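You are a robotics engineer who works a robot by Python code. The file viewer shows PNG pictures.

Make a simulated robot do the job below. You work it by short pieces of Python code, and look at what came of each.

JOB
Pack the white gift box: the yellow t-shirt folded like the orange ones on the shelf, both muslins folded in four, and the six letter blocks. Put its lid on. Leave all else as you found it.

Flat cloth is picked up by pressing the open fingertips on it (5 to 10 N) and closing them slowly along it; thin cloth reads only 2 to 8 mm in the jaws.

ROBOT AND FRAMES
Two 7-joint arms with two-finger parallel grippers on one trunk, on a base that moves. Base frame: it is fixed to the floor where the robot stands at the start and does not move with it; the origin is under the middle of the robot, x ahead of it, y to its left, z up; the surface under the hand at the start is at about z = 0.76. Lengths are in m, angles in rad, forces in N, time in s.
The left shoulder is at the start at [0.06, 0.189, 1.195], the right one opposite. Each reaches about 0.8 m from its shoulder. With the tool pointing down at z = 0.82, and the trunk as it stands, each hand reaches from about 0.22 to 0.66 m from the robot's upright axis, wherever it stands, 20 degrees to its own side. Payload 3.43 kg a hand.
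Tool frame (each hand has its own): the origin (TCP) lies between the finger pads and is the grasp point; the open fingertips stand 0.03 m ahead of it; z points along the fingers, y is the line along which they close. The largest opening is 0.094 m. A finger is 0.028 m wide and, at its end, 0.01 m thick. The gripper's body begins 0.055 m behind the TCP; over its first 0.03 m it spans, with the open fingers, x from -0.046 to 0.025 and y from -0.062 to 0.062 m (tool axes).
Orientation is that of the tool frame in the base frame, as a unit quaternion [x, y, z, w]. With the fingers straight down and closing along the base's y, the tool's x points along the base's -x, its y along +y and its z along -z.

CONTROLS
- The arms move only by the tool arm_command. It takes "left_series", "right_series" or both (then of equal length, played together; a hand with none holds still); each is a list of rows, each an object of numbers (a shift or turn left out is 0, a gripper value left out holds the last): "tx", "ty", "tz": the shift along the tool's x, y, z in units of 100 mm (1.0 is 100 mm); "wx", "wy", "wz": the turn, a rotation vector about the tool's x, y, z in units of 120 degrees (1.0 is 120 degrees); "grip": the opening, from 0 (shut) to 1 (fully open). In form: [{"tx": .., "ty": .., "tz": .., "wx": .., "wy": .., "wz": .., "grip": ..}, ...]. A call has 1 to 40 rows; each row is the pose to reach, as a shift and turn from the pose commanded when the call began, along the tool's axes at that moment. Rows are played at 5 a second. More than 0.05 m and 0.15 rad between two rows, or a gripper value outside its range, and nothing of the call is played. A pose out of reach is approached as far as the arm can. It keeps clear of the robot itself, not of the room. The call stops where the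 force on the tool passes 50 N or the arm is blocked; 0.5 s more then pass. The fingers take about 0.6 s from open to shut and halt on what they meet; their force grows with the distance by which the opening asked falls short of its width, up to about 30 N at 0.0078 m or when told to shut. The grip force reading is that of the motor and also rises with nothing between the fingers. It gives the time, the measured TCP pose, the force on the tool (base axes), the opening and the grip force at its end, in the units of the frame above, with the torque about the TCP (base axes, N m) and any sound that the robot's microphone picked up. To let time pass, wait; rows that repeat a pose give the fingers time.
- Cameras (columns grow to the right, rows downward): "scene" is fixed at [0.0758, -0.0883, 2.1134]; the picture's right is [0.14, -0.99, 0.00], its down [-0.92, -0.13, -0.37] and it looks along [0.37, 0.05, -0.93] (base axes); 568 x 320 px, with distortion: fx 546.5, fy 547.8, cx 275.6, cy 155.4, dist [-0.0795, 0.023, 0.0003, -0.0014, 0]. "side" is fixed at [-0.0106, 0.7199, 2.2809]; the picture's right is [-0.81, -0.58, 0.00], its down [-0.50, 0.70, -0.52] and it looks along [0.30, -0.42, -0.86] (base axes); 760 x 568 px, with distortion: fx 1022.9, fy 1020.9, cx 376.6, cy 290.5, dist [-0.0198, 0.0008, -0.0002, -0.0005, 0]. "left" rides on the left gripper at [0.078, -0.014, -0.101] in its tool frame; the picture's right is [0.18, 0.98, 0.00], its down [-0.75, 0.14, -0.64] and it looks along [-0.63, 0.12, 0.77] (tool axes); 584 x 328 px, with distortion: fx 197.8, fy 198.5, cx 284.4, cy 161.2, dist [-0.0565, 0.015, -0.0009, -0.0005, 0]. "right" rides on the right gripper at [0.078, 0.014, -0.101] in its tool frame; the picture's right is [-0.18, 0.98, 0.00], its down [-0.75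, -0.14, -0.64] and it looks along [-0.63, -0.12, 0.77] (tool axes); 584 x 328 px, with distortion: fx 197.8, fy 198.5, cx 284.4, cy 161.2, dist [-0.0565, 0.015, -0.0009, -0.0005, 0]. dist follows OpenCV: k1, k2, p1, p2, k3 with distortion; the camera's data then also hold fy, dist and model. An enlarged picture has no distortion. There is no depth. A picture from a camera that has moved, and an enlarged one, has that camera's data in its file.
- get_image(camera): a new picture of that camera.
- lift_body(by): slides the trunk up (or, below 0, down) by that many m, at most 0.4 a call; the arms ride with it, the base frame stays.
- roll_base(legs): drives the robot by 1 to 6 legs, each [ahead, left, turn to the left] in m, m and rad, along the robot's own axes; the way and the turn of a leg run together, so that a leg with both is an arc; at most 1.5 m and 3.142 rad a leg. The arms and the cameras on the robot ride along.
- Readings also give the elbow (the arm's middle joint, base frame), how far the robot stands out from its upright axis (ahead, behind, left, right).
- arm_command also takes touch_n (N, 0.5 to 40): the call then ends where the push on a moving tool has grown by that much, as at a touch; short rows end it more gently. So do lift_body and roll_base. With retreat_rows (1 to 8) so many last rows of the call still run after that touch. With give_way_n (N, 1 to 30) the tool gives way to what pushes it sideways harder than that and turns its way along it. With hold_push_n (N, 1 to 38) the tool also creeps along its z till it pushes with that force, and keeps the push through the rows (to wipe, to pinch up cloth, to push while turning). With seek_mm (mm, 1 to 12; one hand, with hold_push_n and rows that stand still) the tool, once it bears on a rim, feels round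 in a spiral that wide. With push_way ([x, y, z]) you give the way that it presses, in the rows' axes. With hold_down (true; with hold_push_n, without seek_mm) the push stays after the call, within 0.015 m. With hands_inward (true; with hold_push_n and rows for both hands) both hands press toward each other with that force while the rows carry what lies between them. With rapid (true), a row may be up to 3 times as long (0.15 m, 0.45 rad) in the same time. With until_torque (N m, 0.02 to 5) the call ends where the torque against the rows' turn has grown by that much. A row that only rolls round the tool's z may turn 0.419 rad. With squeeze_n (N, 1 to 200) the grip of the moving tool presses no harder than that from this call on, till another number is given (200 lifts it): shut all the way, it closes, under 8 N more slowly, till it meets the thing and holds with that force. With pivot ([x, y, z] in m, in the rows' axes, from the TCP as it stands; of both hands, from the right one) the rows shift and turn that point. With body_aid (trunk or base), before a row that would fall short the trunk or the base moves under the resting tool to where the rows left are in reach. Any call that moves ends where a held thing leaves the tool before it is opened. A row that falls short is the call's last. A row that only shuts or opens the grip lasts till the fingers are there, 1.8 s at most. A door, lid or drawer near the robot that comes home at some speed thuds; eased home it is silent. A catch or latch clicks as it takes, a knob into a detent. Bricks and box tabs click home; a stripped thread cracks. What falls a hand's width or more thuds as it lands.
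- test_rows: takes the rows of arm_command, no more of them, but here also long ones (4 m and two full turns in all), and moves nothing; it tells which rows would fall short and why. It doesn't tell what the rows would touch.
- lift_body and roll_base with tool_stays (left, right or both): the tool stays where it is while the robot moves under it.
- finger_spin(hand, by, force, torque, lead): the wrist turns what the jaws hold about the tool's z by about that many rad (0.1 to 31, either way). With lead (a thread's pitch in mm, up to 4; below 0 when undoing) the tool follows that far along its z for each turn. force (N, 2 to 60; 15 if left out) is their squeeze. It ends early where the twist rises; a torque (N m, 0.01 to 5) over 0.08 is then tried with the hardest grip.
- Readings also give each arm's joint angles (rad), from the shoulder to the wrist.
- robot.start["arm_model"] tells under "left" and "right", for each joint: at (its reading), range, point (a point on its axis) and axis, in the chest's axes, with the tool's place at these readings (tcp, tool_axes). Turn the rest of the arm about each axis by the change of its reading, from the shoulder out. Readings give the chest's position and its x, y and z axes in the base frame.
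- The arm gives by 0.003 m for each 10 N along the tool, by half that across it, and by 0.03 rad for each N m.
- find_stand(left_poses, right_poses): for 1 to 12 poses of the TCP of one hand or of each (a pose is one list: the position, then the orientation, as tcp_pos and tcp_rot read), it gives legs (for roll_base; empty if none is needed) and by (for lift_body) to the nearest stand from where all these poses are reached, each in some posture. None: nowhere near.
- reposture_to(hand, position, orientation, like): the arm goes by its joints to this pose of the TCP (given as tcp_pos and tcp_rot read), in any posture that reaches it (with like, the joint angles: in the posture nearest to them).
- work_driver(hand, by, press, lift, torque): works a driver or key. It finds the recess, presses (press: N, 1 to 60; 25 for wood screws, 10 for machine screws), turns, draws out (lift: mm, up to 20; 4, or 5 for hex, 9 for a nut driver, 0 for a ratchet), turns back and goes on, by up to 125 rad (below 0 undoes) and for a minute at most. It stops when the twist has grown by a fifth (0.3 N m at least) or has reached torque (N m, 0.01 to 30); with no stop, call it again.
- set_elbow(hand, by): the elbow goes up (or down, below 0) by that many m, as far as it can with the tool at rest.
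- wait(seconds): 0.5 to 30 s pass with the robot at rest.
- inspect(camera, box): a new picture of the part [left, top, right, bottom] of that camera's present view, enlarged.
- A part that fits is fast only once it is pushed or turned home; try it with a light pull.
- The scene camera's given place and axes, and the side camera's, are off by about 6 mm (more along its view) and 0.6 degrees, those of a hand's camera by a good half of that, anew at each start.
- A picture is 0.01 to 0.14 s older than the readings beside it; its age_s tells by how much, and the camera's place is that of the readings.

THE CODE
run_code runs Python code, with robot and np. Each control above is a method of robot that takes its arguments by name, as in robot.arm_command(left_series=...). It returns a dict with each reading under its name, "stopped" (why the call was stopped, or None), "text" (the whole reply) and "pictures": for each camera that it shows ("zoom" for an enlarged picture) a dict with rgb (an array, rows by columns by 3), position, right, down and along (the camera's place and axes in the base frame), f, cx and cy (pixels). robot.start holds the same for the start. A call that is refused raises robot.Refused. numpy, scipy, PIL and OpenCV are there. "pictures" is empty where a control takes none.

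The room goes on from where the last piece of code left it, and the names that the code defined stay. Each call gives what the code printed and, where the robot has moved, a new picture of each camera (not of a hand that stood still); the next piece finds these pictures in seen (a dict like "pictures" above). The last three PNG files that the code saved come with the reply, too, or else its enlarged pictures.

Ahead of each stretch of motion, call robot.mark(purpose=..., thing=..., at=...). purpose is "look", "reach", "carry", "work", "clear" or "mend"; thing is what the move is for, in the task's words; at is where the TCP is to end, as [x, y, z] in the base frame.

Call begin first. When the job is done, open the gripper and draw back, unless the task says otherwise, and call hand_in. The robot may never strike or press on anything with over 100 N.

Request:
begin()

```text
The code runs in /workdir/runs/start0.
time: 0.0
left_tcp_pos: [0.5165, 0.2481, 0.9846]
left_tcp_rot: [-0.001, 1.0, -0.001, 0.003]
left_ft_force: [0.0, 0.0, 0.0]
left_torque: [0.0, 0.0, 0.0]
left_gripper_width: 0.0941
left_grasp_force: 0.0
left_joint angles: [0.131, 0.798, 0.096, 1.564, 0.005, 0.679, -0.131]
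left_elbow: [0.3169, 0.222, 1.3781]
right_tcp_pos: [0.3142, -0.159, 0.9837]
right_tcp_rot: [0.0, 1.0, 0.0, 0.002]
right_ft_force: [0.0, 0.0, 0.0]
right_torque: [0.0, 0.0, 0.0]
right_gripper_width: 0.0941
right_grasp_force: 0.1
right_joint angles: [-0.117, 0.222, 0.489, 2.229, 0.0, 0.195, 0.117]
right_elbow: [0.2239, -0.1699, 1.4479]
trunk travel left (down, up): [-0.767, 0.223]
robot x, y, heading: [-0.0036, -0.001, 0.0]
stands out: [0.56, 0.23, 0.31, 0.26]
chest position: [0.0021, 0.0004, 1.1945]
chest axes: [[1.0, 0.0, -0.0017], [0.0, 1.0, -0.0003], [0.0017, 0.0003, 1.0]]
at 0 s; pictures: scene, right, left, side
```

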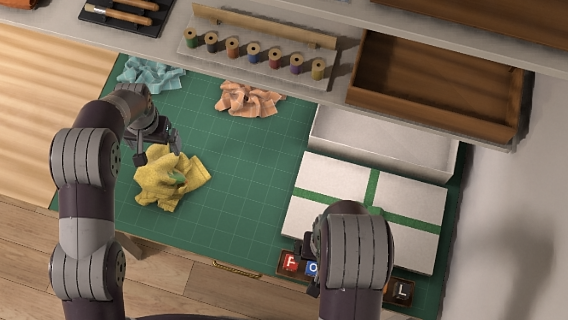

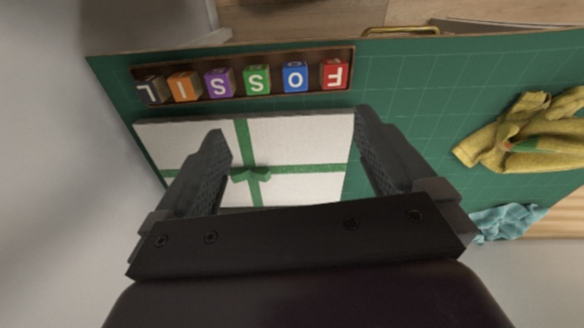

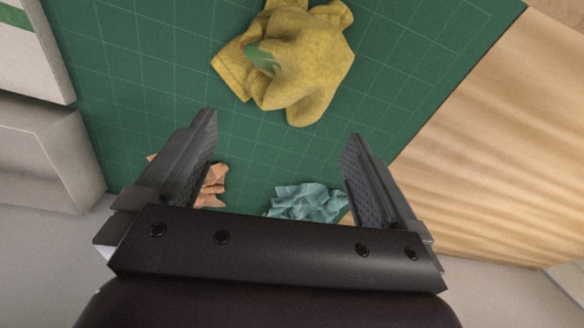

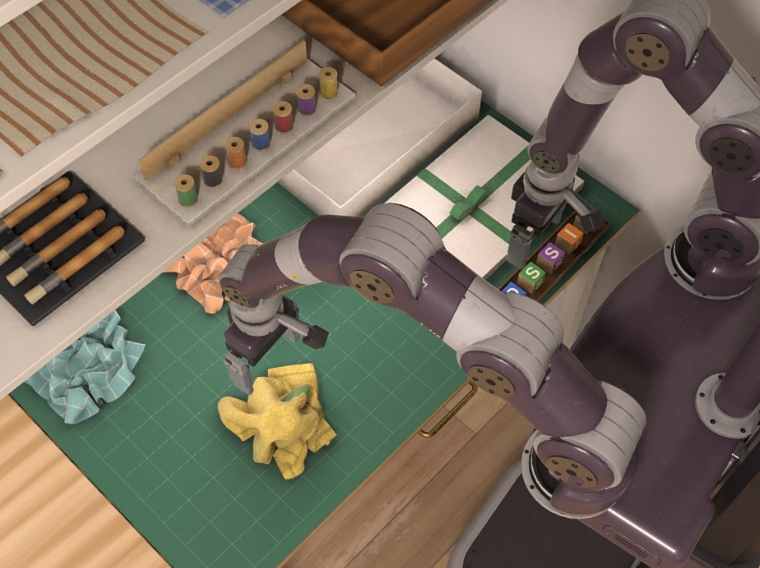

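```python
import json
print(robot.start.keys())
for k,v in robot.start.items():
    if k not in('pictures','text'):
        print(k, v)
for c,p in robot.start['pictures'].items():
    print(c,{k:(v if k!='rgb' else v.shape) for k,v in p.items()})
from PIL import Image
for c in ['scene','side']:
    im=Image.fromarray(robot.start['pictures'][c]['rgb']);
    im.resize((im.width*2,im.height*2),Image.LANCZOS).save(c+'0.png')
```

```text
dict_keys(['stopped', 'text', 'time', 'left_tcp_pos', 'left_tcp_rot', 'left_ft_force', 'left_torque', 'left_gripper_width', 'left_grasp_force', 'left_joint angles', 'left_elbow', 'right_tcp_pos', 'right_tcp_rot', 'right_ft_force', 'right_torque', 'right_gripper_width', 'right_grasp_force', 'right_joint angles', 'right_elbow', 'trunk travel left (down, up)', 'robot x, y, heading', 'stands out', 'chest position', 'chest axes', 'pictures', 'arm_model'])
stopped None
time 0.0
left_tcp_pos [0.5165, 0.2481, 0.9846]
left_tcp_rot [-0.001, 1.0, -0.001, 0.003]
left_ft_force [0.0, 0.0, 0.0]
left_torque [0.0, 0.0, 0.0]
left_gripper_width 0.0941
left_grasp_force 0.0
left_joint angles [0.131, 0.798, 0.096, 1.564, 0.005, 0.679, -0.131]
left_elbow [0.3169, 0.222, 1.3781]
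right_tcp_pos [0.3142, -0.159, 0.9837]
right_tcp_rot [0.0, 1.0, 0.0, 0.002]
right_ft_force [0.0, 0.0, 0.0]
right_torque [0.0, 0.0, 0.0]
right_gripper_width 0.0941
right_grasp_force 0.1
right_joint angles [-0.117, 0.222, 0.489, 2.229, 0.0, 0.195, 0.117]
right_elbow [0.2239, -0.1699, 1.4479]
trunk travel left (down, up) [-0.767, 0.223]
robot x, y, heading [-0.0036, -0.001, 0.0]
stands out [0.56, 0.23, 0.31, 0.26]
chest position [0.0021, 0.0004, 1.1945]
chest axes [[1.0, 0.0, -0.0017], [0.0, 1.0, -0.0003], [0.0017, 0.0003, 1.0]]
arm_model {'left': {'at': [0.13038, 0.79779, 0.09512, 1.56312, 0.00471, 0.67841, -0.1316], 'range': [[-2.25147, 2.25147], [-0.31416, 2.70526], [-0.45379, 1.65806], [0.03491, 2.56563], [-2.86234, 2.86234], [-2.00713, 0.95993], [-3.00197, 3.00197]], 'point': [[0.0581, 0.1885, -0.0994], [0.0579, 0.1885, 0.0006], [0.1704, 0.2032, 0.1116], [0.3144, 0.2221, 0.1844], [0.3955, 0.2327, 0.1396], [0.5112, 0.2479, -0.0026], [0.5118, 0.2478, -0.0726]], 'axis': [[-0.0017, -0.0003, 1.0], [-0.13, 0.9915, 0.0001], [-0.13, 0.9915, 0.0001], [-0.13, 0.9915, 0.0001], [-0.6291, -0.0825, 0.7729], [-0.1336, 0.991, -0.0029], [-0.0093, 0.0017, 1.0]], 'slides': [False, False, False, False, False, False, False], 'tcp': [0.5131, 0.2476, -0.2076], 'tool_axes': [[-1.0, -0.0024, -0.0093], [-0.0024, 1.0, -0.0017], [0.0093, -0.0017, -1.0]]}, 'right': {'at': [-0.11659, 0.22148, 0.48887, 2.22966, -0.0007, 0.19618, 0.11764], 'range': [[-2.25147, 2.25147], [-0.31416, 2.70526], [-0.45379, 1.65806], [0.03491, 2.56563], [-2.86234, 2.86234], [-2.00713, 0.95993], [-3.00197, 3.00197]], 'point': [[0.0581, -0.1891, -0.0995], [0.0579, -0.1892, 0.0005], [0.0923, -0.1852, 0.1554], [0.221, -0.1701, 0.2534], [0.2721, -0.1641, 0.1756], [0.3091, -0.1597, -0.0045], [0.3096, -0.1597, -0.0745]], 'axis':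 [[0.0017, 0.0003, -1.0], [-0.1164, 0.9932, 0.0001], [-0.1164, 0.9932, 0.0001], [-0.1164, 0.9932, 0.0001], [0.2006, 0.0236, -0.9794], [-0.1171, 0.9931, -0.0001], [0.0072, 0.0008, -1.0]], 'slides': [False, False, False, False, False, False, False], 'tcp': [0.3105, -0.1596, -0.2095], 'tool_axes': [[-1.0, 0.0003, -0.0072], [0.0003, 1.0, 0.0008], [0.0072, 0.0008, -1.0]]}}
scene {'position': array([ 0.0758, -0.0883,  2.1134]), 'right': array([ 0.1417, -0.9899,  0.    ]), 'down': array([-0.92  , -0.1317, -0.3691]), 'along': array([ 0.3654,  0.0523, -0.9294]), 'f': 546.5, 'cx': 275.6, 'cy': 155.4, 'fy': 547.8, 'dist': array([-0.0795,  0.023 ,  0.0003, -0.0014,  0.    ]), 'model': 'radial', 'age_s': 0.015, 'rgb': (320, 568, 3)}
right {'position': array([ 0.2354, -0.1442,  1.0839]), 'right': array([ 0.1843,  0.9829, -0.    ]), 'down': array([ 0.7517, -0.1409,  0.6443]), 'along': array([ 0.6333, -0.1187, -0.7648]), 'f': 197.8, 'cx': 284.4, 'cy': 161.2, 'fy': 198.5, 'dist': array([-0.0565,  0.015 , -0.0009, -0.0005,  0.    ]), 'model': 'radial', 'age_s': 0.035, 'rgb': (328, 584, 3)}
left {'position': array([0.4386, 0.2345, 1.0849]), 'right': array([-0.1866,  0.9825, -0.004 ]), 'down': array([0.7499, 0.1451, 0.6455]), 'along': array([ 0.6347,  0.1175, -0.7638]), 'f': 197.8, 'cx': 284.4, 'cy': 161.2, 'fy': 198.5, 'dist': array([-0.0565,  0.015 , -0.0009, -0.0005,  0.    ]), 'model': 'radial', 'age_s': 0.028, 'rgb': (328, 584, 3)}
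side {'position': array([-0.0106,  0.7199,  2.2809]), 'right': array([-0.8136, -0.5815,  0.    ]), 'down': array([-0.4972,  0.6956, -0.5185]), 'along': array([ 0.3015, -0.4219, -0.8551]), 'f': 1022.9, 'cx': 376.6, 'cy': 290.5, 'fy': 1020.9, 'dist': array([-0.0198,  0.0008, -0.0002, -0.0005,  0.    ]), 'model': 'radial', 'age_s': 0.039, 'rgb': (568, 760, 3)}
at 0 s; pictures: scene0.png, side0.png
```

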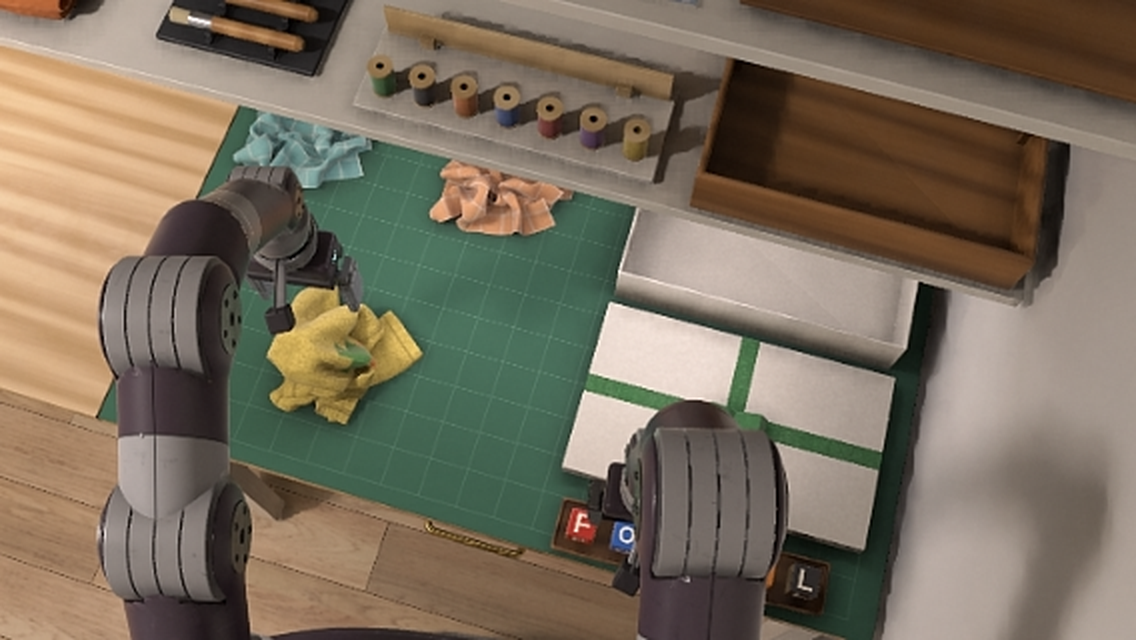

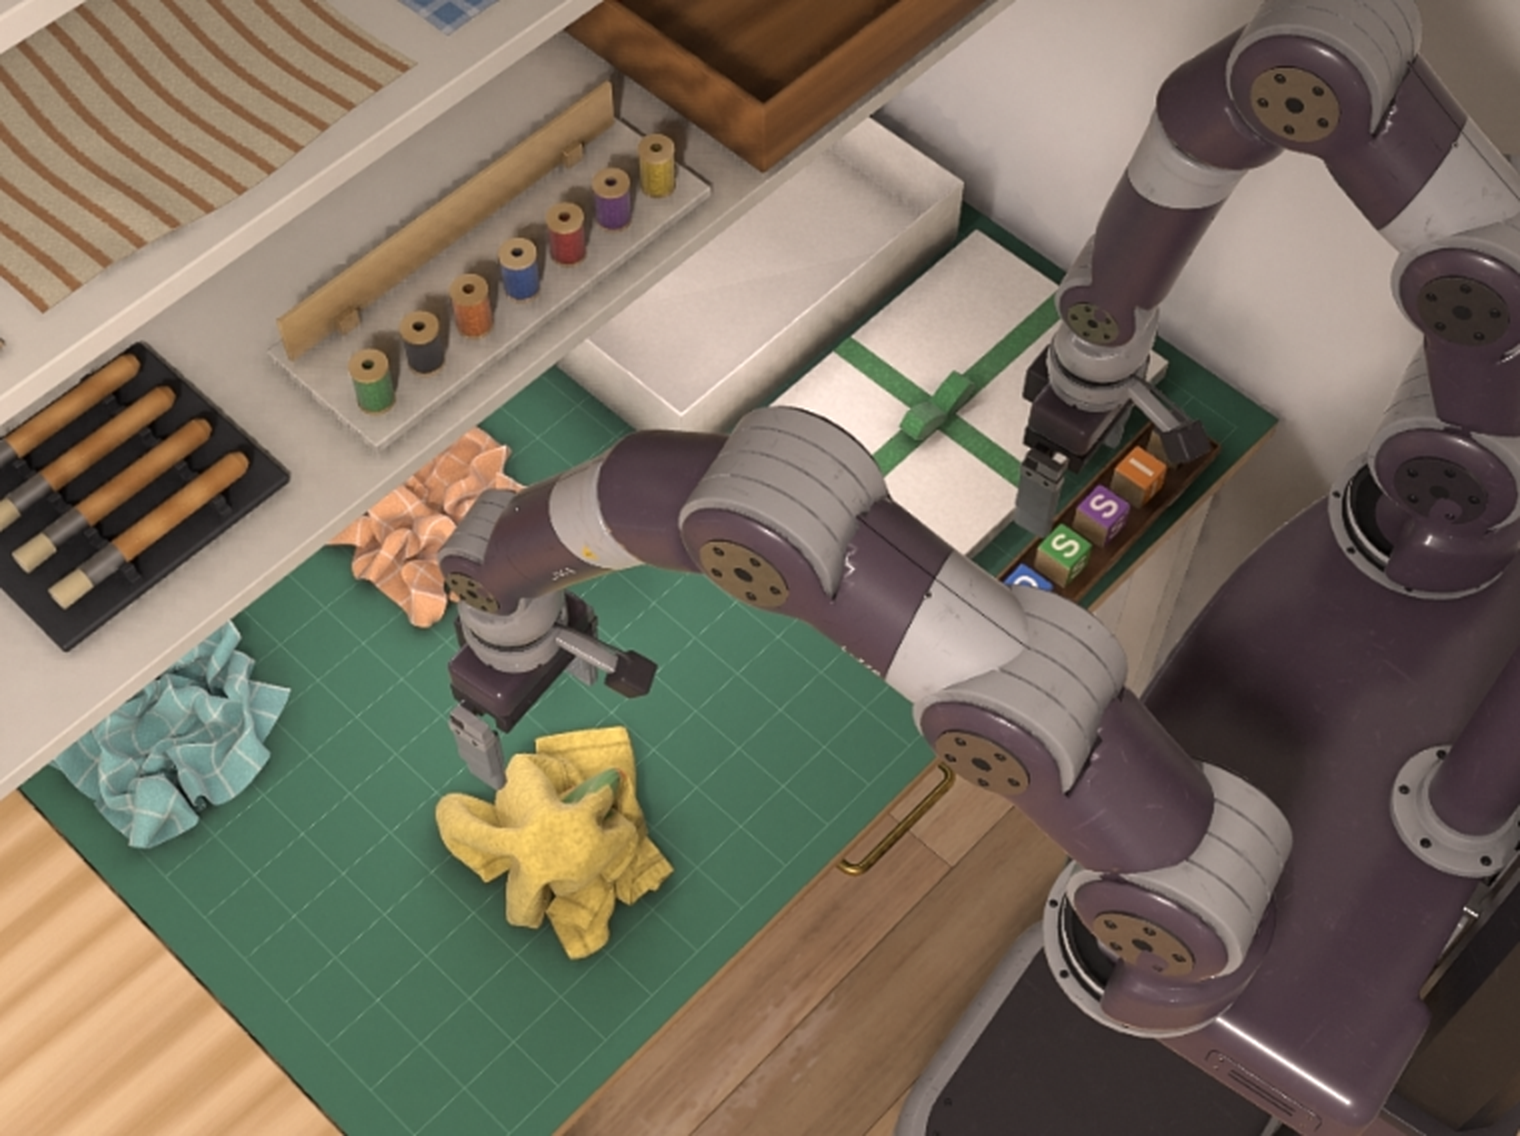

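```python
import cv2, numpy as np
from PIL import Image, ImageDraw
from scipy.spatial.transform import Rotation as Rot
def camK(p):
    return np.array([[p['f'],0,p['cx']],[0,p.get('fy',p['f']),p['cy']],[0,0,1.]])
def camD(p):
    d=p.get('dist',None)
    return np.zeros(5) if d is None else np.array(d,float)
def camR(p): return np.array([p['right'],p['down'],p['along']],float)
def proj(p,X):
    X=np.atleast_2d(np.array(X,float))
    Xc=(X-np.array(p['position']))@camR(p).T
    x=Xc[:,0]/Xc[:,2]; y=Xc[:,1]/Xc[:,2]
    k1,k2,p1,p2,k3=camD(p); r2=x*x+y*y
    g=1+k1*r2+k2*r2*r2+k3*r2**3
    xd=x*g+2*p1*x*y+p2*(r2+2*x*x); yd=y*g+p1*(r2+2*y*y)+2*p2*x*y
    uv=np.stack([xd*p['f']+p['cx'],yd*p.get('fy',p['f'])+p['cy']],1)
    uv[Xc[:,2]<=0.005]=-1e4
    return uv
def ray(p,u,v):
    xy=cv2.undistortPointsIter(np.array([[[u,v]]],float),camK(p),camD(p),None,None,(cv2.TERM_CRITERIA_COUNT|cv2.TERM_CRITERIA_EPS,50,1e-9))[0,0]
    d=camR(p).T@np.array([xy[0],xy[1],1.]); return np.array(p['position'],float),d/np.linalg.norm(d)
def bp(p,u,v,z):
    o,d=ray(p,u,v); return o+d*(z-o[2])/d[2]
def tri(*obs):
    A=np.zeros((3,3));b=np.zeros(3);rs=[]
    for p,u,v in obs:
        o,d=ray(p,u,v);M=np.eye(3)-np.outer(d,d);A+=M;b+=M@o;rs.append((o,M))
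    X=np.linalg.solve(A,b)
    return X.round(4),[round(float(np.linalg.norm(M@(X-o))),4) for o,M in rs]
S0=robot.start['pictures']
z=robot.inspect(camera='scene',box=[0,0,120,70])['pictures']['zoom']
print({k:(v if k!='rgb' else v.shape) for k,v in z.items()})
Image.fromarray(z['rgb']).save('a.png')
z=robot.inspect(camera='side',box=[200,345,360,495])['pictures']['zoom']
Image.fromarray(z['rgb']).save('b.png')
z=robot.inspect(camera='left',box=[180,0,400,140])['pictures']['zoom']
Image.fromarray(z['rgb']).save('c.png')
```

```text
{'position': array([ 0.0758, -0.0883,  2.1134]), 'right': array([ 0.1417, -0.9899,  0.    ]), 'down': array([-0.92  , -0.1317, -0.3691]), 'along': array([ 0.3654,  0.0523, -0.9294]), 'f': 2386.6, 'cx': 1241.9, 'cy': 693.9, 'age_s': 0.015, 'rgb': (319, 568, 3)}
at 0 s; pictures: a.png, b.png, c.png
```

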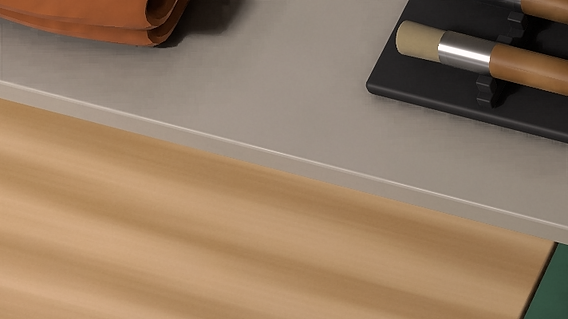

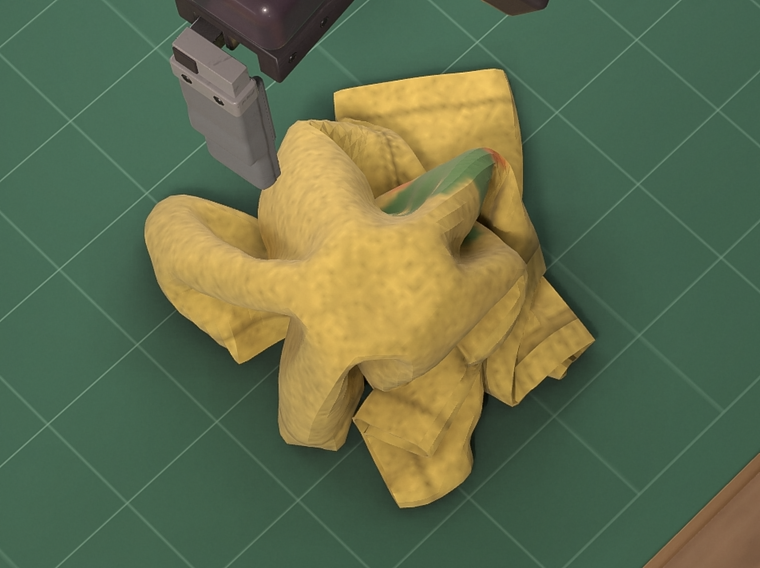

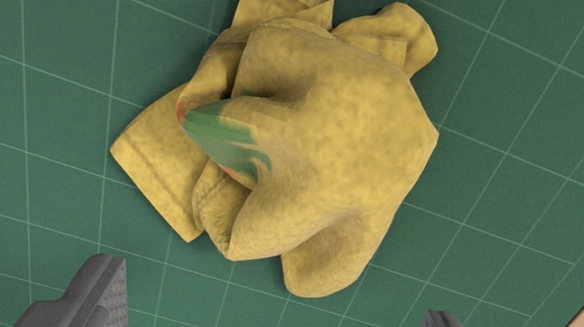

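```python
def ortho(p,z,xr=(0.15,0.95),yr=(-0.55,0.65),ppm=1000,grid=0.1,ticks=True):
    H=int((xr[1]-xr[0])*ppm);W=int((yr[1]-yr[0])*ppm)
    xs=xr[1]-(np.arange(H)+.5)/ppm; ys=yr[1]-(np.arange(W)+.5)/ppm
    X,Y=np.meshgrid(xs,ys,indexing='ij')
    uv=proj(p,np.stack([X.ravel(),Y.ravel(),np.full(X.size,z)],1)).reshape(H,W,2).astype(np.float32)
    im=cv2.remap(p['rgb'],uv[...,0],uv[...,1],cv2.INTER_CUBIC)
    im=Image.fromarray(im);d=ImageDraw.Draw(im,'RGBA')
    if ticks:
        for x in np.arange(np.ceil(xr[0]/grid)*grid,xr[1],grid):
            r=(xr[1]-x)*ppm;d.line([(0,r),(W,r)],fill=(255,0,255,70));d.text((2,r),f'{x:.2f}',fill=(255,255,255,255))
        for y in np.arange(np.ceil(yr[0]/grid)*grid,yr[1],grid):
            c=(yr[1]-y)*ppm;d.line([(c,0),(c,H)],fill=(255,0,255,70));d.text((c+2,2),f'{y:.2f}',fill=(255,255,255,255))
    return im
ortho(S0['scene'],0.76).save('a.png');ortho(S0['side'],0.76).save('b.png')
sc,sd,lf,rt=S0['scene'],S0['side'],S0['left'],S0['right']
print('mat right near',tri((sd,639.5,210),(rt,86,57)))
print('shirt corner',tri((sc,211.5,176.5),(sd,313.5,364),(lf,211,62)))
print('box near-left top',tri((sc,309,136),(sd,340.5,207)))
print('box near-right top',tri((sc,453,177),(sd,481.5,92)))
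print('lid far-right top',tri((sc,447.5,188.5),(sd,489,115)))
print('spool green',tri((sc,190,34),(sd,185,182)))
print('spool yellow',tri((sc,318.5,65),(sd,328.5,75)))
print('brush tray corner',tri((sc,157,37),(sd,144,239)))
print('spool plate near-left',tri((sc,176.5,52.5),(sd,190,224)))
```

```text
mat right near (array([ 0.2403, -0.4655,  0.7454]), [0.0042, 0.0042])
shirt corner (array([0.5278, 0.1444, 0.7648]), [0.0041, 0.0046, 0.0077])
box near-left top (array([ 0.6449, -0.0932,  0.8379]), [0.0028, 0.0028])
box near-right top (array([ 0.5902, -0.4656,  0.8304]), [0.0041, 0.0041])
lid far-right top (array([ 0.5722, -0.4665,  0.7803]), [0.0002, 0.0002])
spool green (array([0.6955, 0.1791, 1.161 ]), [0.0029, 0.0029])
spool yellow (array([ 0.6562, -0.0926,  1.1618]), [0.0007, 0.0007])
brush tray corner (array([0.7087, 0.2625, 1.112 ]), [0.0019, 0.0019])
spool plate near-left (array([0.6704, 0.2095, 1.1195]), [0.001, 0.001])
at 0 s; pictures: a.png, b.png
```

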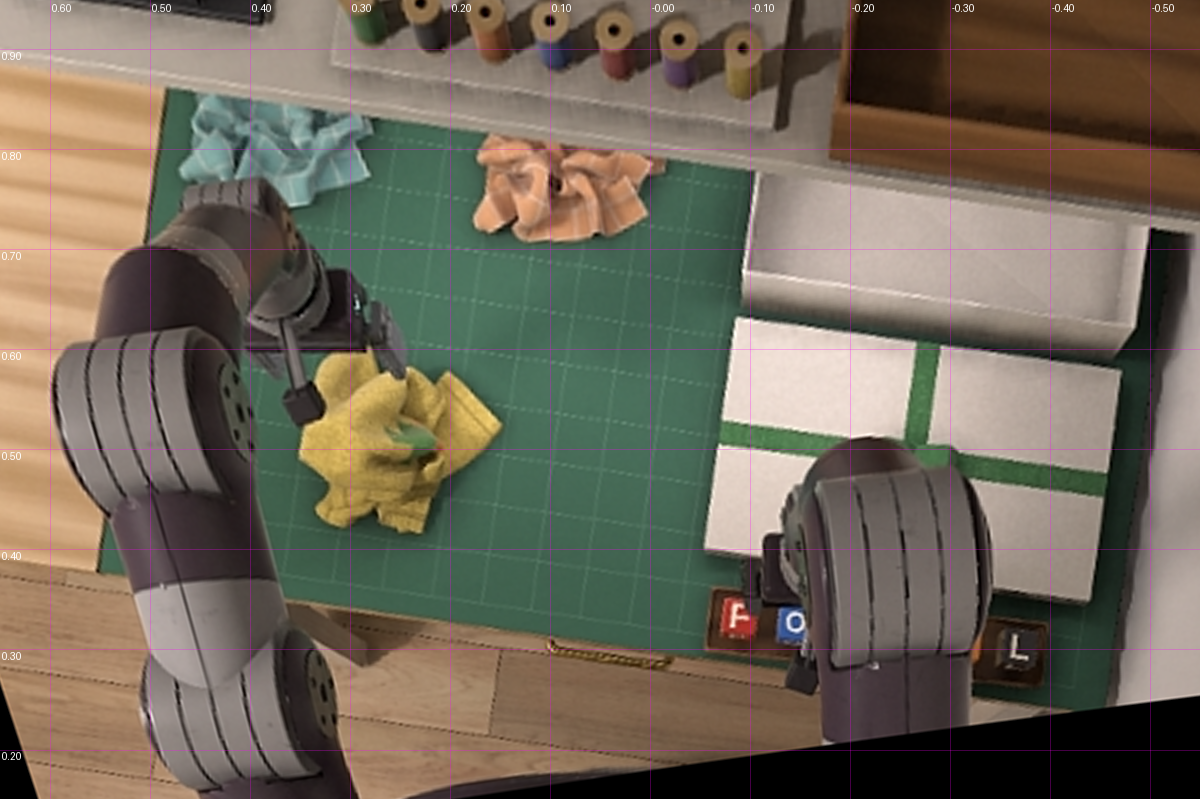

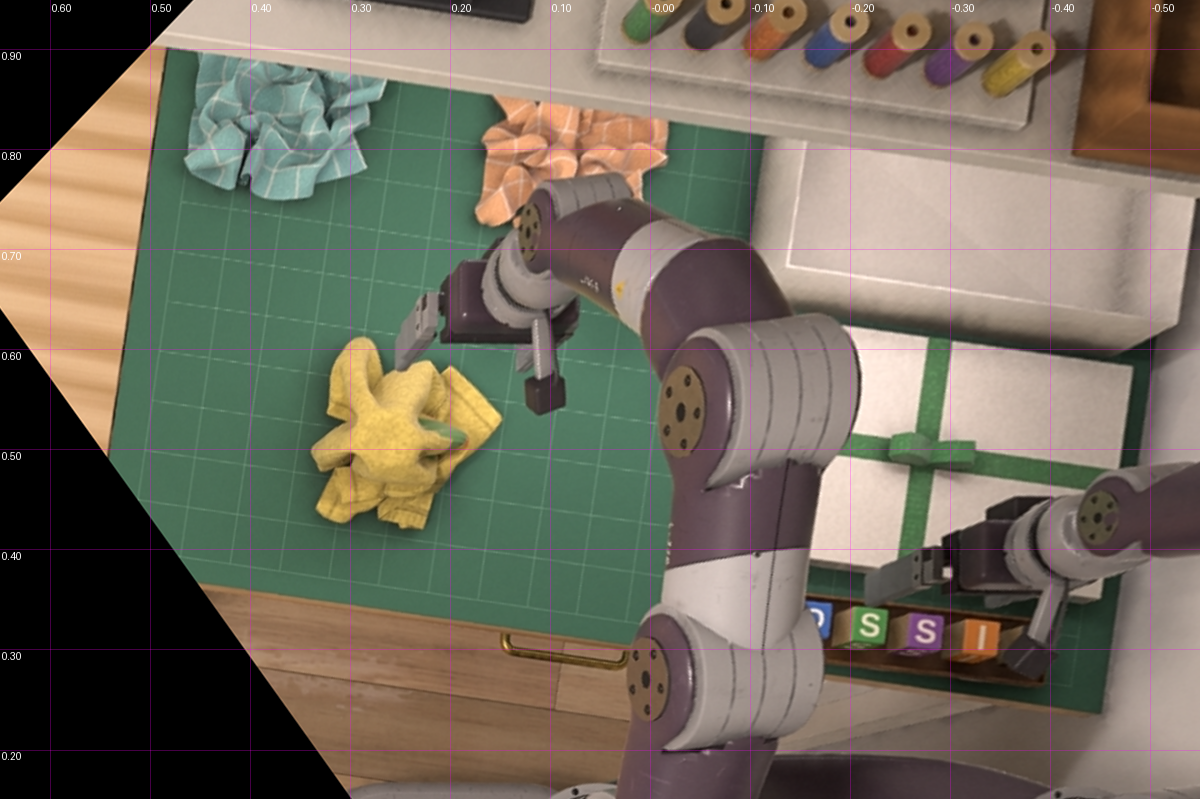

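```python
def zoom(cam,box,name=None):
    z=robot.inspect(camera=cam,box=list(box))['pictures']['zoom']
    if name: Image.fromarray(z['rgb']).save(name)
    return z
def plane(p,a,b):
    o,d1=ray(p,*a);_,d2=ray(p,*b);n=np.cross(d1,d2);n/=np.linalg.norm(n);return n,n@o
def line3(pl1,pl2,ys=(0.4,0,-0.4)):
    out=[]
    for y in ys:
        A=np.array([pl1[0],pl2[0],[0,1,0]]);out.append(np.linalg.solve(A,[pl1[1],pl2[1],y]).round(4))
    return out
za=zoom('scene',[300,0,568,170],'a.png')
zb=zoom('side',[0,0,380,290],'b.png')
zc=zoom('side',[250,0,660,300],'c.png')
```

```text
at 0 s; pictures: a.png, b.png, c.png
```

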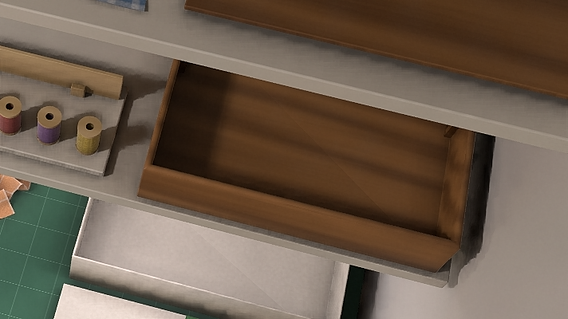

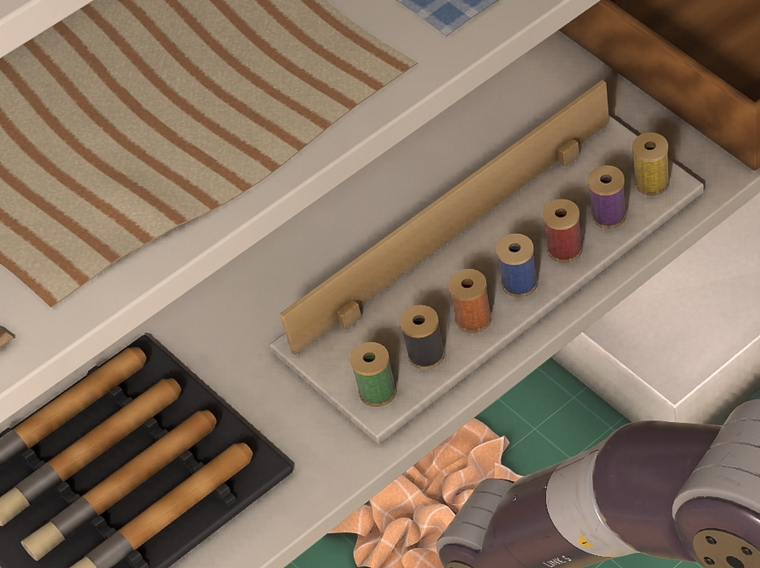

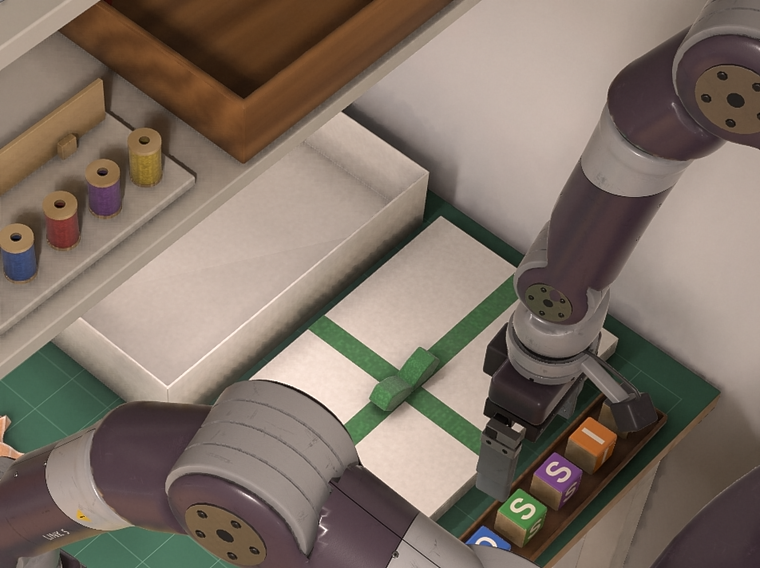

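```python
TH=np.radians(-8.0)
RB=Rot.from_euler('z',TH).as_matrix()
def B2W(p): return RB@np.array(p,float)
def W2B(p): return RB.T@np.array(p,float)
# upper shelf front top edge
for nm,a,b in [('upper top',plane(za,(0,4),(568,133)),plane(zb,(0,397),(560,5))),
               ('lower bottom',plane(za,(0,176),(440,287)),plane(zb,(300,552),(760,192))),
               ('upper bottom',plane(za,(0,20),(568,149)),plane(zb,(0,430),(598,2)))]:
    print(nm,[W2B(q).round(3) for q in line3(a,b)])
print('box nl',W2B(tri((za,72,257),(zc,168,388))[0]))
print('box nr',W2B(tri((sc,453,177),(zc,428,172))[0]))
print('box fr', W2B(bp(zc,345,111,0.835)))
print('tray on shelf', W2B(tri((za,138,196),(zc,243,162))[0]), W2B(tri((za,144,167),(zc,244,98))[0]))
print('mat rn',W2B(bp(sd,639.5,210,0.757)),'mat ln',W2B(bp(sc,48.5,208.5,0.757)))
print('orange',W2B(bp(sc,33,9,1.11)),bp(sc,33,9,1.11))
print('lid', [W2B(bp(sc,u/2,v/2,0.785)).round(3) for u,v in [(609,303),(895,377),(563,469),(864,549)]])
print('shelf right end',W2B(bp(za,447,282,1.105)))
t=robot.test_rows(left_series=[{'tx':-0.5}])
print(t)
```

```text
upper top [array([0.48 , 0.471, 1.575]), array([0.545, 0.077, 1.494]), array([ 0.61 , -0.318,  1.414])]
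lower bottom [array([0.546, 0.481, 1.216]), array([0.578, 0.081, 1.157]), array([ 0.61 , -0.318,  1.098])]
upper bottom [array([0.475, 0.471, 1.564]), array([0.524, 0.074, 1.505]), array([ 0.572, -0.323,  1.445])]
box nl [ 0.65146634 -0.00306322  0.8364    ]
box nr [ 0.64852188 -0.37802208  0.834     ]
box fr [ 0.7704938  -0.38237902  0.835     ]
tray on shelf [ 0.62144358 -0.07110375  1.1135    ] [ 0.61788343 -0.06948346  1.1889    ]
mat rn [ 0.29586031 -0.41572598  0.757     ] mat ln [0.29802015 0.59927089 0.757     ]
orange [0.65897176 0.65859628 1.11      ] [0.74421758 0.56047573 1.11      ]
lid [array([0.626, 0.   , 0.785]), array([ 0.629, -0.381,  0.785]), array([ 0.396, -0.003,  0.785]), array([ 0.401, -0.382,  0.785])]
shelf right end [ 0.61547527 -0.41954216  1.105     ]
{'stopped': None, 'text': 'every row is in reach', 'every row is in reach': '', 'pictures': {}}
at 0 s; pictures: scene, side
```

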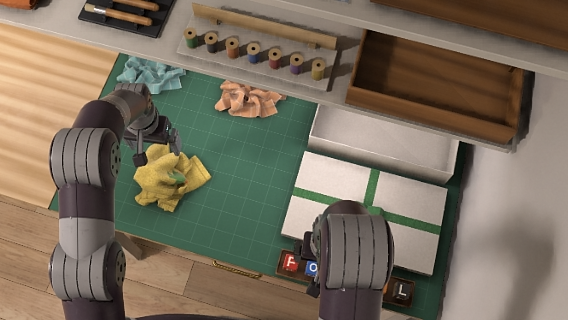

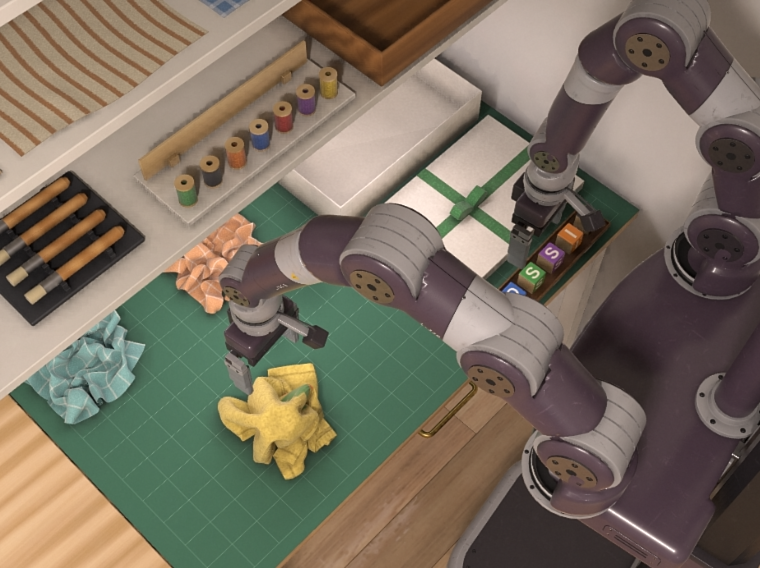

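```python
print('leg foot',W2B(bp(sc,142,258,0.0)),W2B(bp(sc,143,250,0.0)))
for zz in (0.2,0.3,0.4):
    print(zz,'base corner',bp(sd,452,545,zz).round(3),bp(sd,520,462,zz).round(3))
print('chest front',bp(sd,575,345,1.0).round(3), bp(sd,575,345,1.1).round(3))
zoom('side',[400,250,760,568],'a.png')
zoom('scene',[0,170,280,320],'b.png')
zoom('scene',[120,135,230,220],'c.png')
```

```text
leg foot [0.33672728 0.53699376 0.        ] [0.36731407 0.54451364 0.        ]
0.2 base corner [0.237 0.105 0.2  ] [ 0.218 -0.134  0.2  ]
0.3 base corner [0.225 0.134 0.3  ] [ 0.207 -0.093  0.3  ]
0.4 base corner [0.213 0.164 0.4  ] [ 0.196 -0.052  0.4  ]
chest front [ 0.159 -0.002  1.   ] [0.146 0.054 1.1  ]
at 0 s; pictures: a.png, b.png, c.png
```

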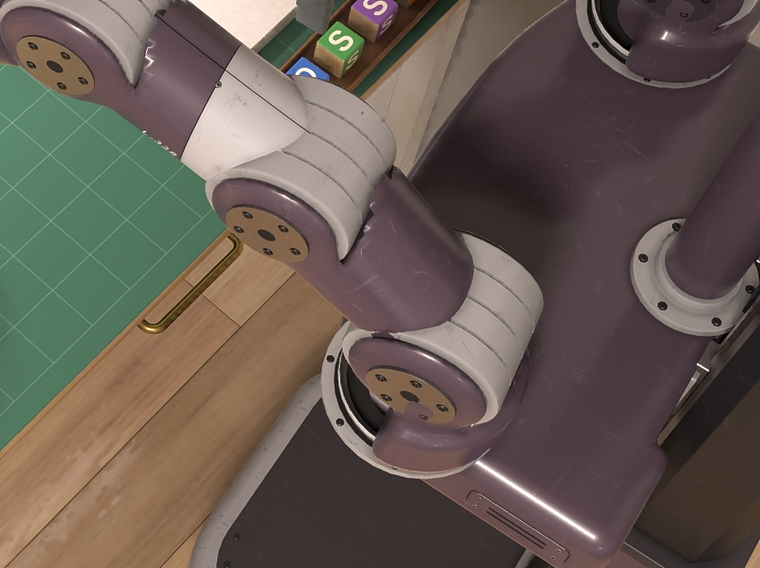

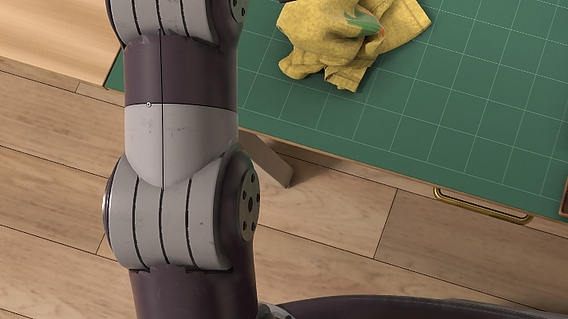

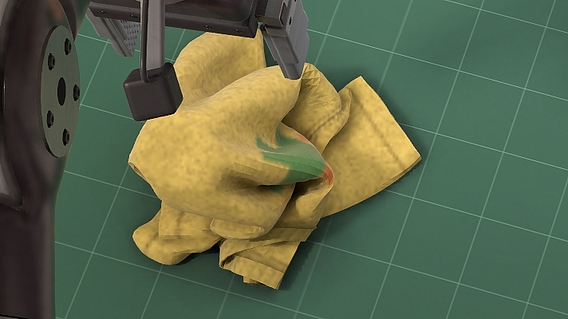

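```python
from scipy.spatial.transform import Slerp
from scipy.ndimage import gaussian_filter1d
ST=dict(robot.start)
R0=np.diag([-1.,1,-1])
def Rz(a): return Rot.from_euler('z',a,degrees=True).as_matrix()
def Ry(a): return Rot.from_euler('y',a,degrees=True).as_matrix()
def Rx(a): return Rot.from_euler('x',a,degrees=True).as_matrix()
def Rt(yaw=0,tilt=0,spin=0):
    "bench-frame tool orientation: fingers lean by tilt toward heading yaw; spin = extra roll (as a yaw when upright)"
    return Rz(yaw)@Ry(-tilt)@Rz(spin)@R0
def upd(r):
    for k,v in r.items():
        if k not in('pictures',): ST[k]=v
    return r
def cur(h):
    return W2B(ST[h+'_tcp_pos']),RB.T@Rot.from_quat(ST[h+'_tcp_rot']).as_matrix()
GR={'left':1.0,'right':1.0}
def ang(A,B): return np.linalg.norm(Rot.from_matrix(A.T@B).as_rotvec())
def plan(W,step=0.04,wstep=0.13,smooth=0.6,nmin=2,start=None):
    "W: hand -> list of (pos,R,grip) in bench frame (same count for both). returns hand -> list of poses"
    K={}
    for h,ws in W.items():
        p,R=cur(h) if not(start and h in start) else start[h][:2]
        L=[(p,R,GR[h] if not(start and h in start) else start[h][2])]
        for w in ws:
            w=tuple(w)+(None,)*(3-len(w))
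            L.append((L[-1][0] if w[0] is None else np.array(w[0],float),L[-1][1] if w[1] is None else w[1],L[-1][2] if w[2] is None else w[2]))
        K[h]=L
    m=len(next(iter(K.values())))
    cost=[max(max(np.linalg.norm(L[i+1][0]-L[i][0])/step,ang(L[i][1],L[i+1][1])/wstep,abs(L[i+1][2]-L[i][2])/0.34,1e-3) for L in K.values()) for i in range(m-1)]
    s=np.r_[0,np.cumsum(cost)];T=s[-1]
    n=max(nmin,int(np.ceil(T+1.0)))
    # trapezoid timing
    w=np.ones(n)
    if n>=3: w[0]=w[-1]=0.5
    ts=np.cumsum(w)/w.sum()*T
    out={}
    fine=np.linspace(0,T,400)
    for h,L in K.items():
        P=np.array([l[0] for l in L]);Pf=np.stack([np.interp(fine,s,P[:,i]) for i in range(3)],1)
        if smooth and m>2:
            pad=399
            Pe=np.r_[2*Pf[0]-Pf[:0:-1],Pf,2*Pf[-1]-Pf[-2::-1]]
            Pf=gaussian_filter1d(Pe,min(smooth/T*400,100),axis=0,mode='nearest')[pad:pad+400]
        sl=Slerp(s,Rot.from_matrix([l[1] for l in L]))
        out[h]=[(np.array([np.interp(t,fine,Pf[:,i]) for i in range(3)]),sl(min(t,T)).as_matrix(),float(np.interp(t,s,[l[2] for l in L]))) for t in ts]
        out[h][-1]=L[-1]
    return out
def torows(h,poses,base=None):
    p0,Rc=cur(h) if base is None else base[:2]
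    rows=[]
    for p,R,g in poses:
        t=Rc.T@(p-p0)*10; w=Rot.from_matrix(Rc.T@R).as_rotvec()/(2*np.pi/3)
        rows.append(dict(tx=float(t[0]),ty=float(t[1]),tz=float(t[2]),wx=float(w[0]),wy=float(w[1]),wz=float(w[2]),grip=float(np.clip(g,0,1))))
    return rows
def status(hs=('left','right')):
    for h in hs:
        p,R=cur(h)
        print(f" {h}: p",p.round(4),'z',R[:,2].round(2),'y',R[:,1].round(2),'w',ST[h+'_gripper_width'],'gf',ST[h+'_grasp_force'],'F',W2B(ST[h+'_ft_force']).round(1),'elb',W2B(ST[h+'_elbow']).round(3),'q',ST[h+'_joint angles'])
    print(' t',ST['time'],'chest',W2B(ST['chest position']).round(3),'stopped',ST['stopped'])
KNOWN=None
def extra(r):
    ks=[k for k in r if k not in robot.start and k not in('text','pictures')]
    if ks: print(' extra:',{k:r[k] for k in ks})
def play(PL,quiet=False,**kw):
    n=len(next(iter(PL.values())));i=0;r=None
    while i<n:
        j=min(n,i+40)
        r=upd(robot.arm_command(**{h+'_series':torows(h,PL[h][i:j]) for h in PL},**kw))
        for h in PL: GR[h]=PL[h][j-1][2]
        extra(r)
        if r['stopped']: print('STOPPED',r['stopped']);break
        i=j
    if not quiet: status(tuple(PL))
    return r
def test(PL):
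    n=len(next(iter(PL.values())))
    idx=list(range(n)) if n<=40 else [int(round(x)) for x in np.linspace(0,n-1,40)]
    r=robot.test_rows(**{h+'_series':torows(h,[PL[h][i] for i in idx]) for h in PL})
    print(' test(%d rows):'%n,r['text']);return 'every row is in reach' in r['text']
def mv(left=None,right=None,step=0.04,wstep=0.13,smooth=0.6,hold=0,dry=False,check=True,quiet=False,**kw):
    W={h:w for h,w in(('left',left),('right',right)) if w}
    PL=plan(W,step,wstep,smooth)
    for h in PL: PL[h]+= [PL[h][-1]]*hold
    if dry: return test(PL)
    if check and not test(PL): raise RuntimeError('not in reach')
    return play(PL,quiet,**kw)
def mark(purpose,thing,at): robot.mark(purpose=purpose,thing=thing,at=[float(x) for x in B2W(at)])
def drive(u,v,head=0.0,**kw):
    x,y,a=ST['robot x, y, heading'];t=B2W([u,v,0]);da=np.radians(head)+TH-a
    d=Rot.from_euler('z',-(a+da/2)).apply([t[0]-x,t[1]-y,0])/np.sinc(da/2/np.pi)
    r=upd(robot.roll_base(legs=[[float(d[0]),float(d[1]),float(da)]],**kw));extra(r)
    x,y,a=ST['robot x, y, heading'];print(' base',W2B([x,y,0]).round(4),np.degrees(a-TH).round(2),r['stopped']);return r
def lift(by,**kw):
    r=upd(robot.lift_body(by=by,**kw));extra(r);return r
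def pic(c): return robot.get_image(camera=c)['pictures'][c]
def bpB(p,u,v,z): return W2B(bp(p,u,v,z))
def triB(*o):
    X,e=tri(*o);return W2B(X).round(4),e
def projB(p,X): return proj(p,np.atleast_2d(X)@RB.T)
def orthoB(p,z=0.76,ur=(0.25,0.9),vr=(-0.1,0.75),ppm=1200,grid=0.05,ticks=True):
    q=dict(p)
    for k in('position','right','down','along'): q[k]=W2B(p[k])
    return ortho(q,z,ur,vr,ppm,grid,ticks)
def zoomB(cam,pts,name=None,pad=4,p=None):
    p=p or pic(cam);uv=projB(p,np.array(pts,float));H,W=p['rgb'].shape[:2]
    l,t=np.maximum(uv.min(0)-pad,0);r_,b=np.minimum(uv.max(0)+pad,[W,H])
    return zoom(cam,[int(l),int(t),int(r_),int(b)],name)
def boxpts(u0,u1,v0,v1,z0=0.76,z1=None): return [(u,v,z) for u in(u0,u1) for v in(v0,v1) for z in(z0,z1 or z0)]
status()
print(robot.find_stand(left_poses=[list(B2W([0.52,0.64,1.32]))+list(Rot.from_matrix(RB@Rt(25,28)).as_quat())])['text'])
```

```text
left: p [0.4769 0.3176 0.9846] z [ 0.01 -0.   -1.  ] y [-0.14  0.99 -0.  ] w 0.0941 gf 0.0 F [0. 0. 0.] elb [0.283 0.264 1.378] q [0.131, 0.798, 0.096, 1.564, 0.005, 0.679, -0.131]
 right: p [ 0.3333 -0.1137  0.9837] z [ 0.  0. -1.] y [-0.14  0.99  0.  ] w 0.0941 gf 0.1 F [0. 0. 0.] elb [ 0.245 -0.137  1.448] q [-0.117, 0.222, 0.489, 2.229, 0.0, 0.195, 0.117]
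 t 0.0 chest [2.000e-03 1.000e-03 1.194e+00] stopped None
legs: [[0.075, 0.075, 0.0]]
by: 0.2
at 0 s; pictures: scene, side
```

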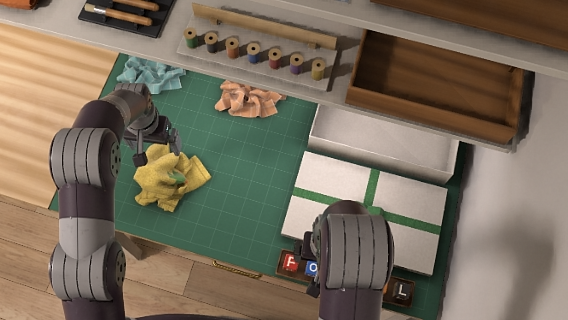

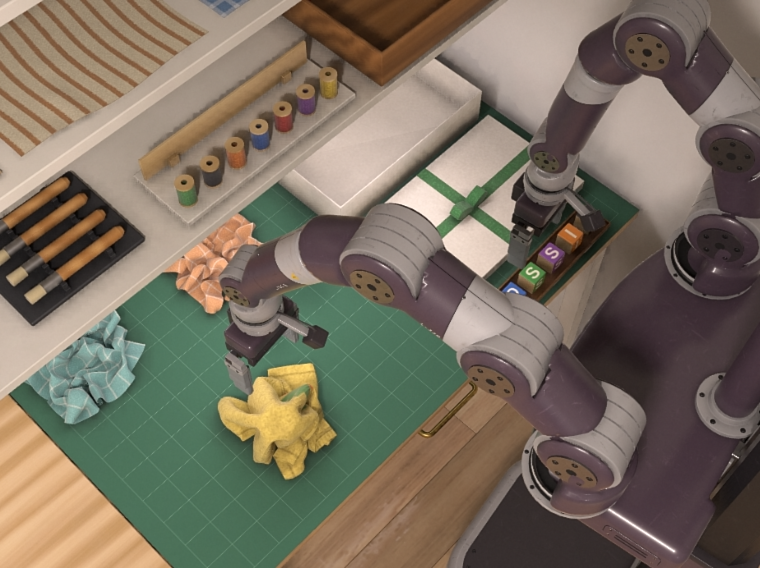

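```python
np.set_printoptions(suppress=True)
mark('look','orange t-shirts on the shelf',[0.52,0.66,1.32])
drive(0.0,0.29)
lift(0.10)
status()
for zz,tl in[(1.33,30),(1.31,28),(1.29,25)]:
    mv(left=[([0.52,0.68,zz],Rt(22,tl))],dry=True)
```

```text
base [0.0035 0.2899 0.    ] -0.08 None
 left: p [0.5217 0.5393 1.0839] z [ 0. -0. -1.] y [ 0.  1. -0.] w 0.0941 gf 0.1 F [-0.1  0.1  0.1] elb [0.322 0.515 1.478] q [0.131, 0.799, 0.096, 1.56, 0.005, 0.681, -0.133]
 right: p [0.3178 0.1328 1.0838] z [ 0.  0. -1.] y [0. 1. 0.] w 0.0941 gf 0.0 F [-0.3 -0.1 -0.4] elb [0.227 0.123 1.548] q [-0.117, 0.227, 0.48, 2.232, -0.002, 0.199, 0.119]
 t 4.2 chest [0.006 0.294 1.294] stopped None
 test(9 rows): every row is in reach
 test(8 rows): every row is in reach
 test(8 rows): every row is in reach
at 4 s; pictures: scene, right, left, side
```

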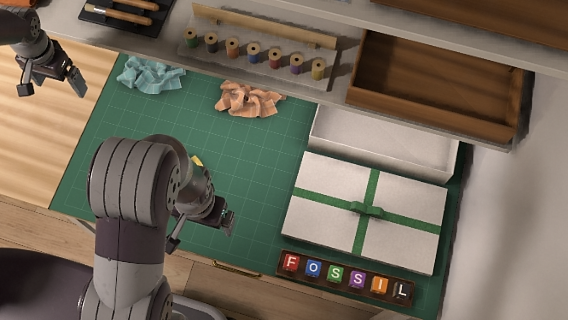

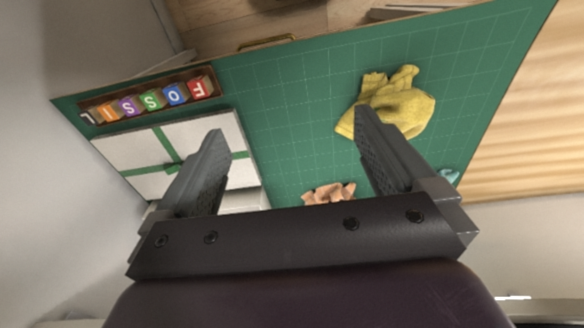

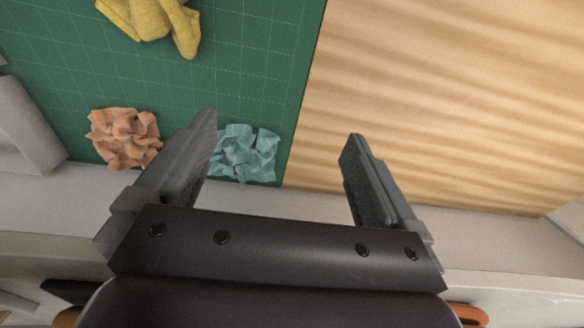

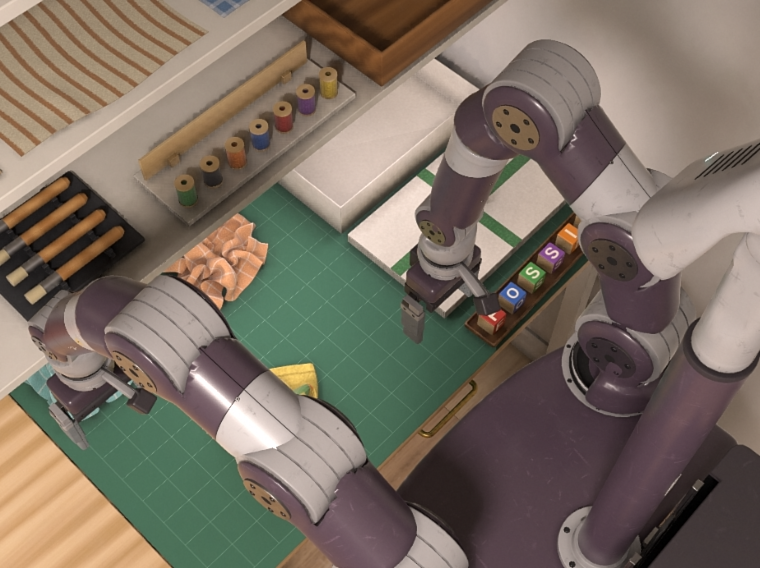

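```python
S1=dict(seen)
Z_blocks=zoom('scene',[265,230,425,320])
Z_lid=zoom('scene',[260,95,480,285])
mv(left=[([0.52,0.70,1.33],Rt(15,30))])
L1=pic('left')
Image.fromarray(L1['rgb']).resize((1168,656),Image.LANCZOS).save('a.png')
```

```text
test(9 rows): every row is in reach
 extra: {"left joints allow a turn about the tool's z of": [2.618, -3.316]}
 left: p [0.5171 0.6999 1.3317] z [ 0.48  0.13 -0.87] y [-0.26  0.97 -0.  ] w 0.0941 gf 0.1 F [ 0.  -0.3  0.3] elb [0.186 0.547 1.583] q [0.501, 0.351, -0.024, 1.641, 0.187, 0.674, -0.351]
 t 7.0 chest [0.005 0.294 1.294] stopped None
at 7 s; pictures: scene, left, side, a.png
```

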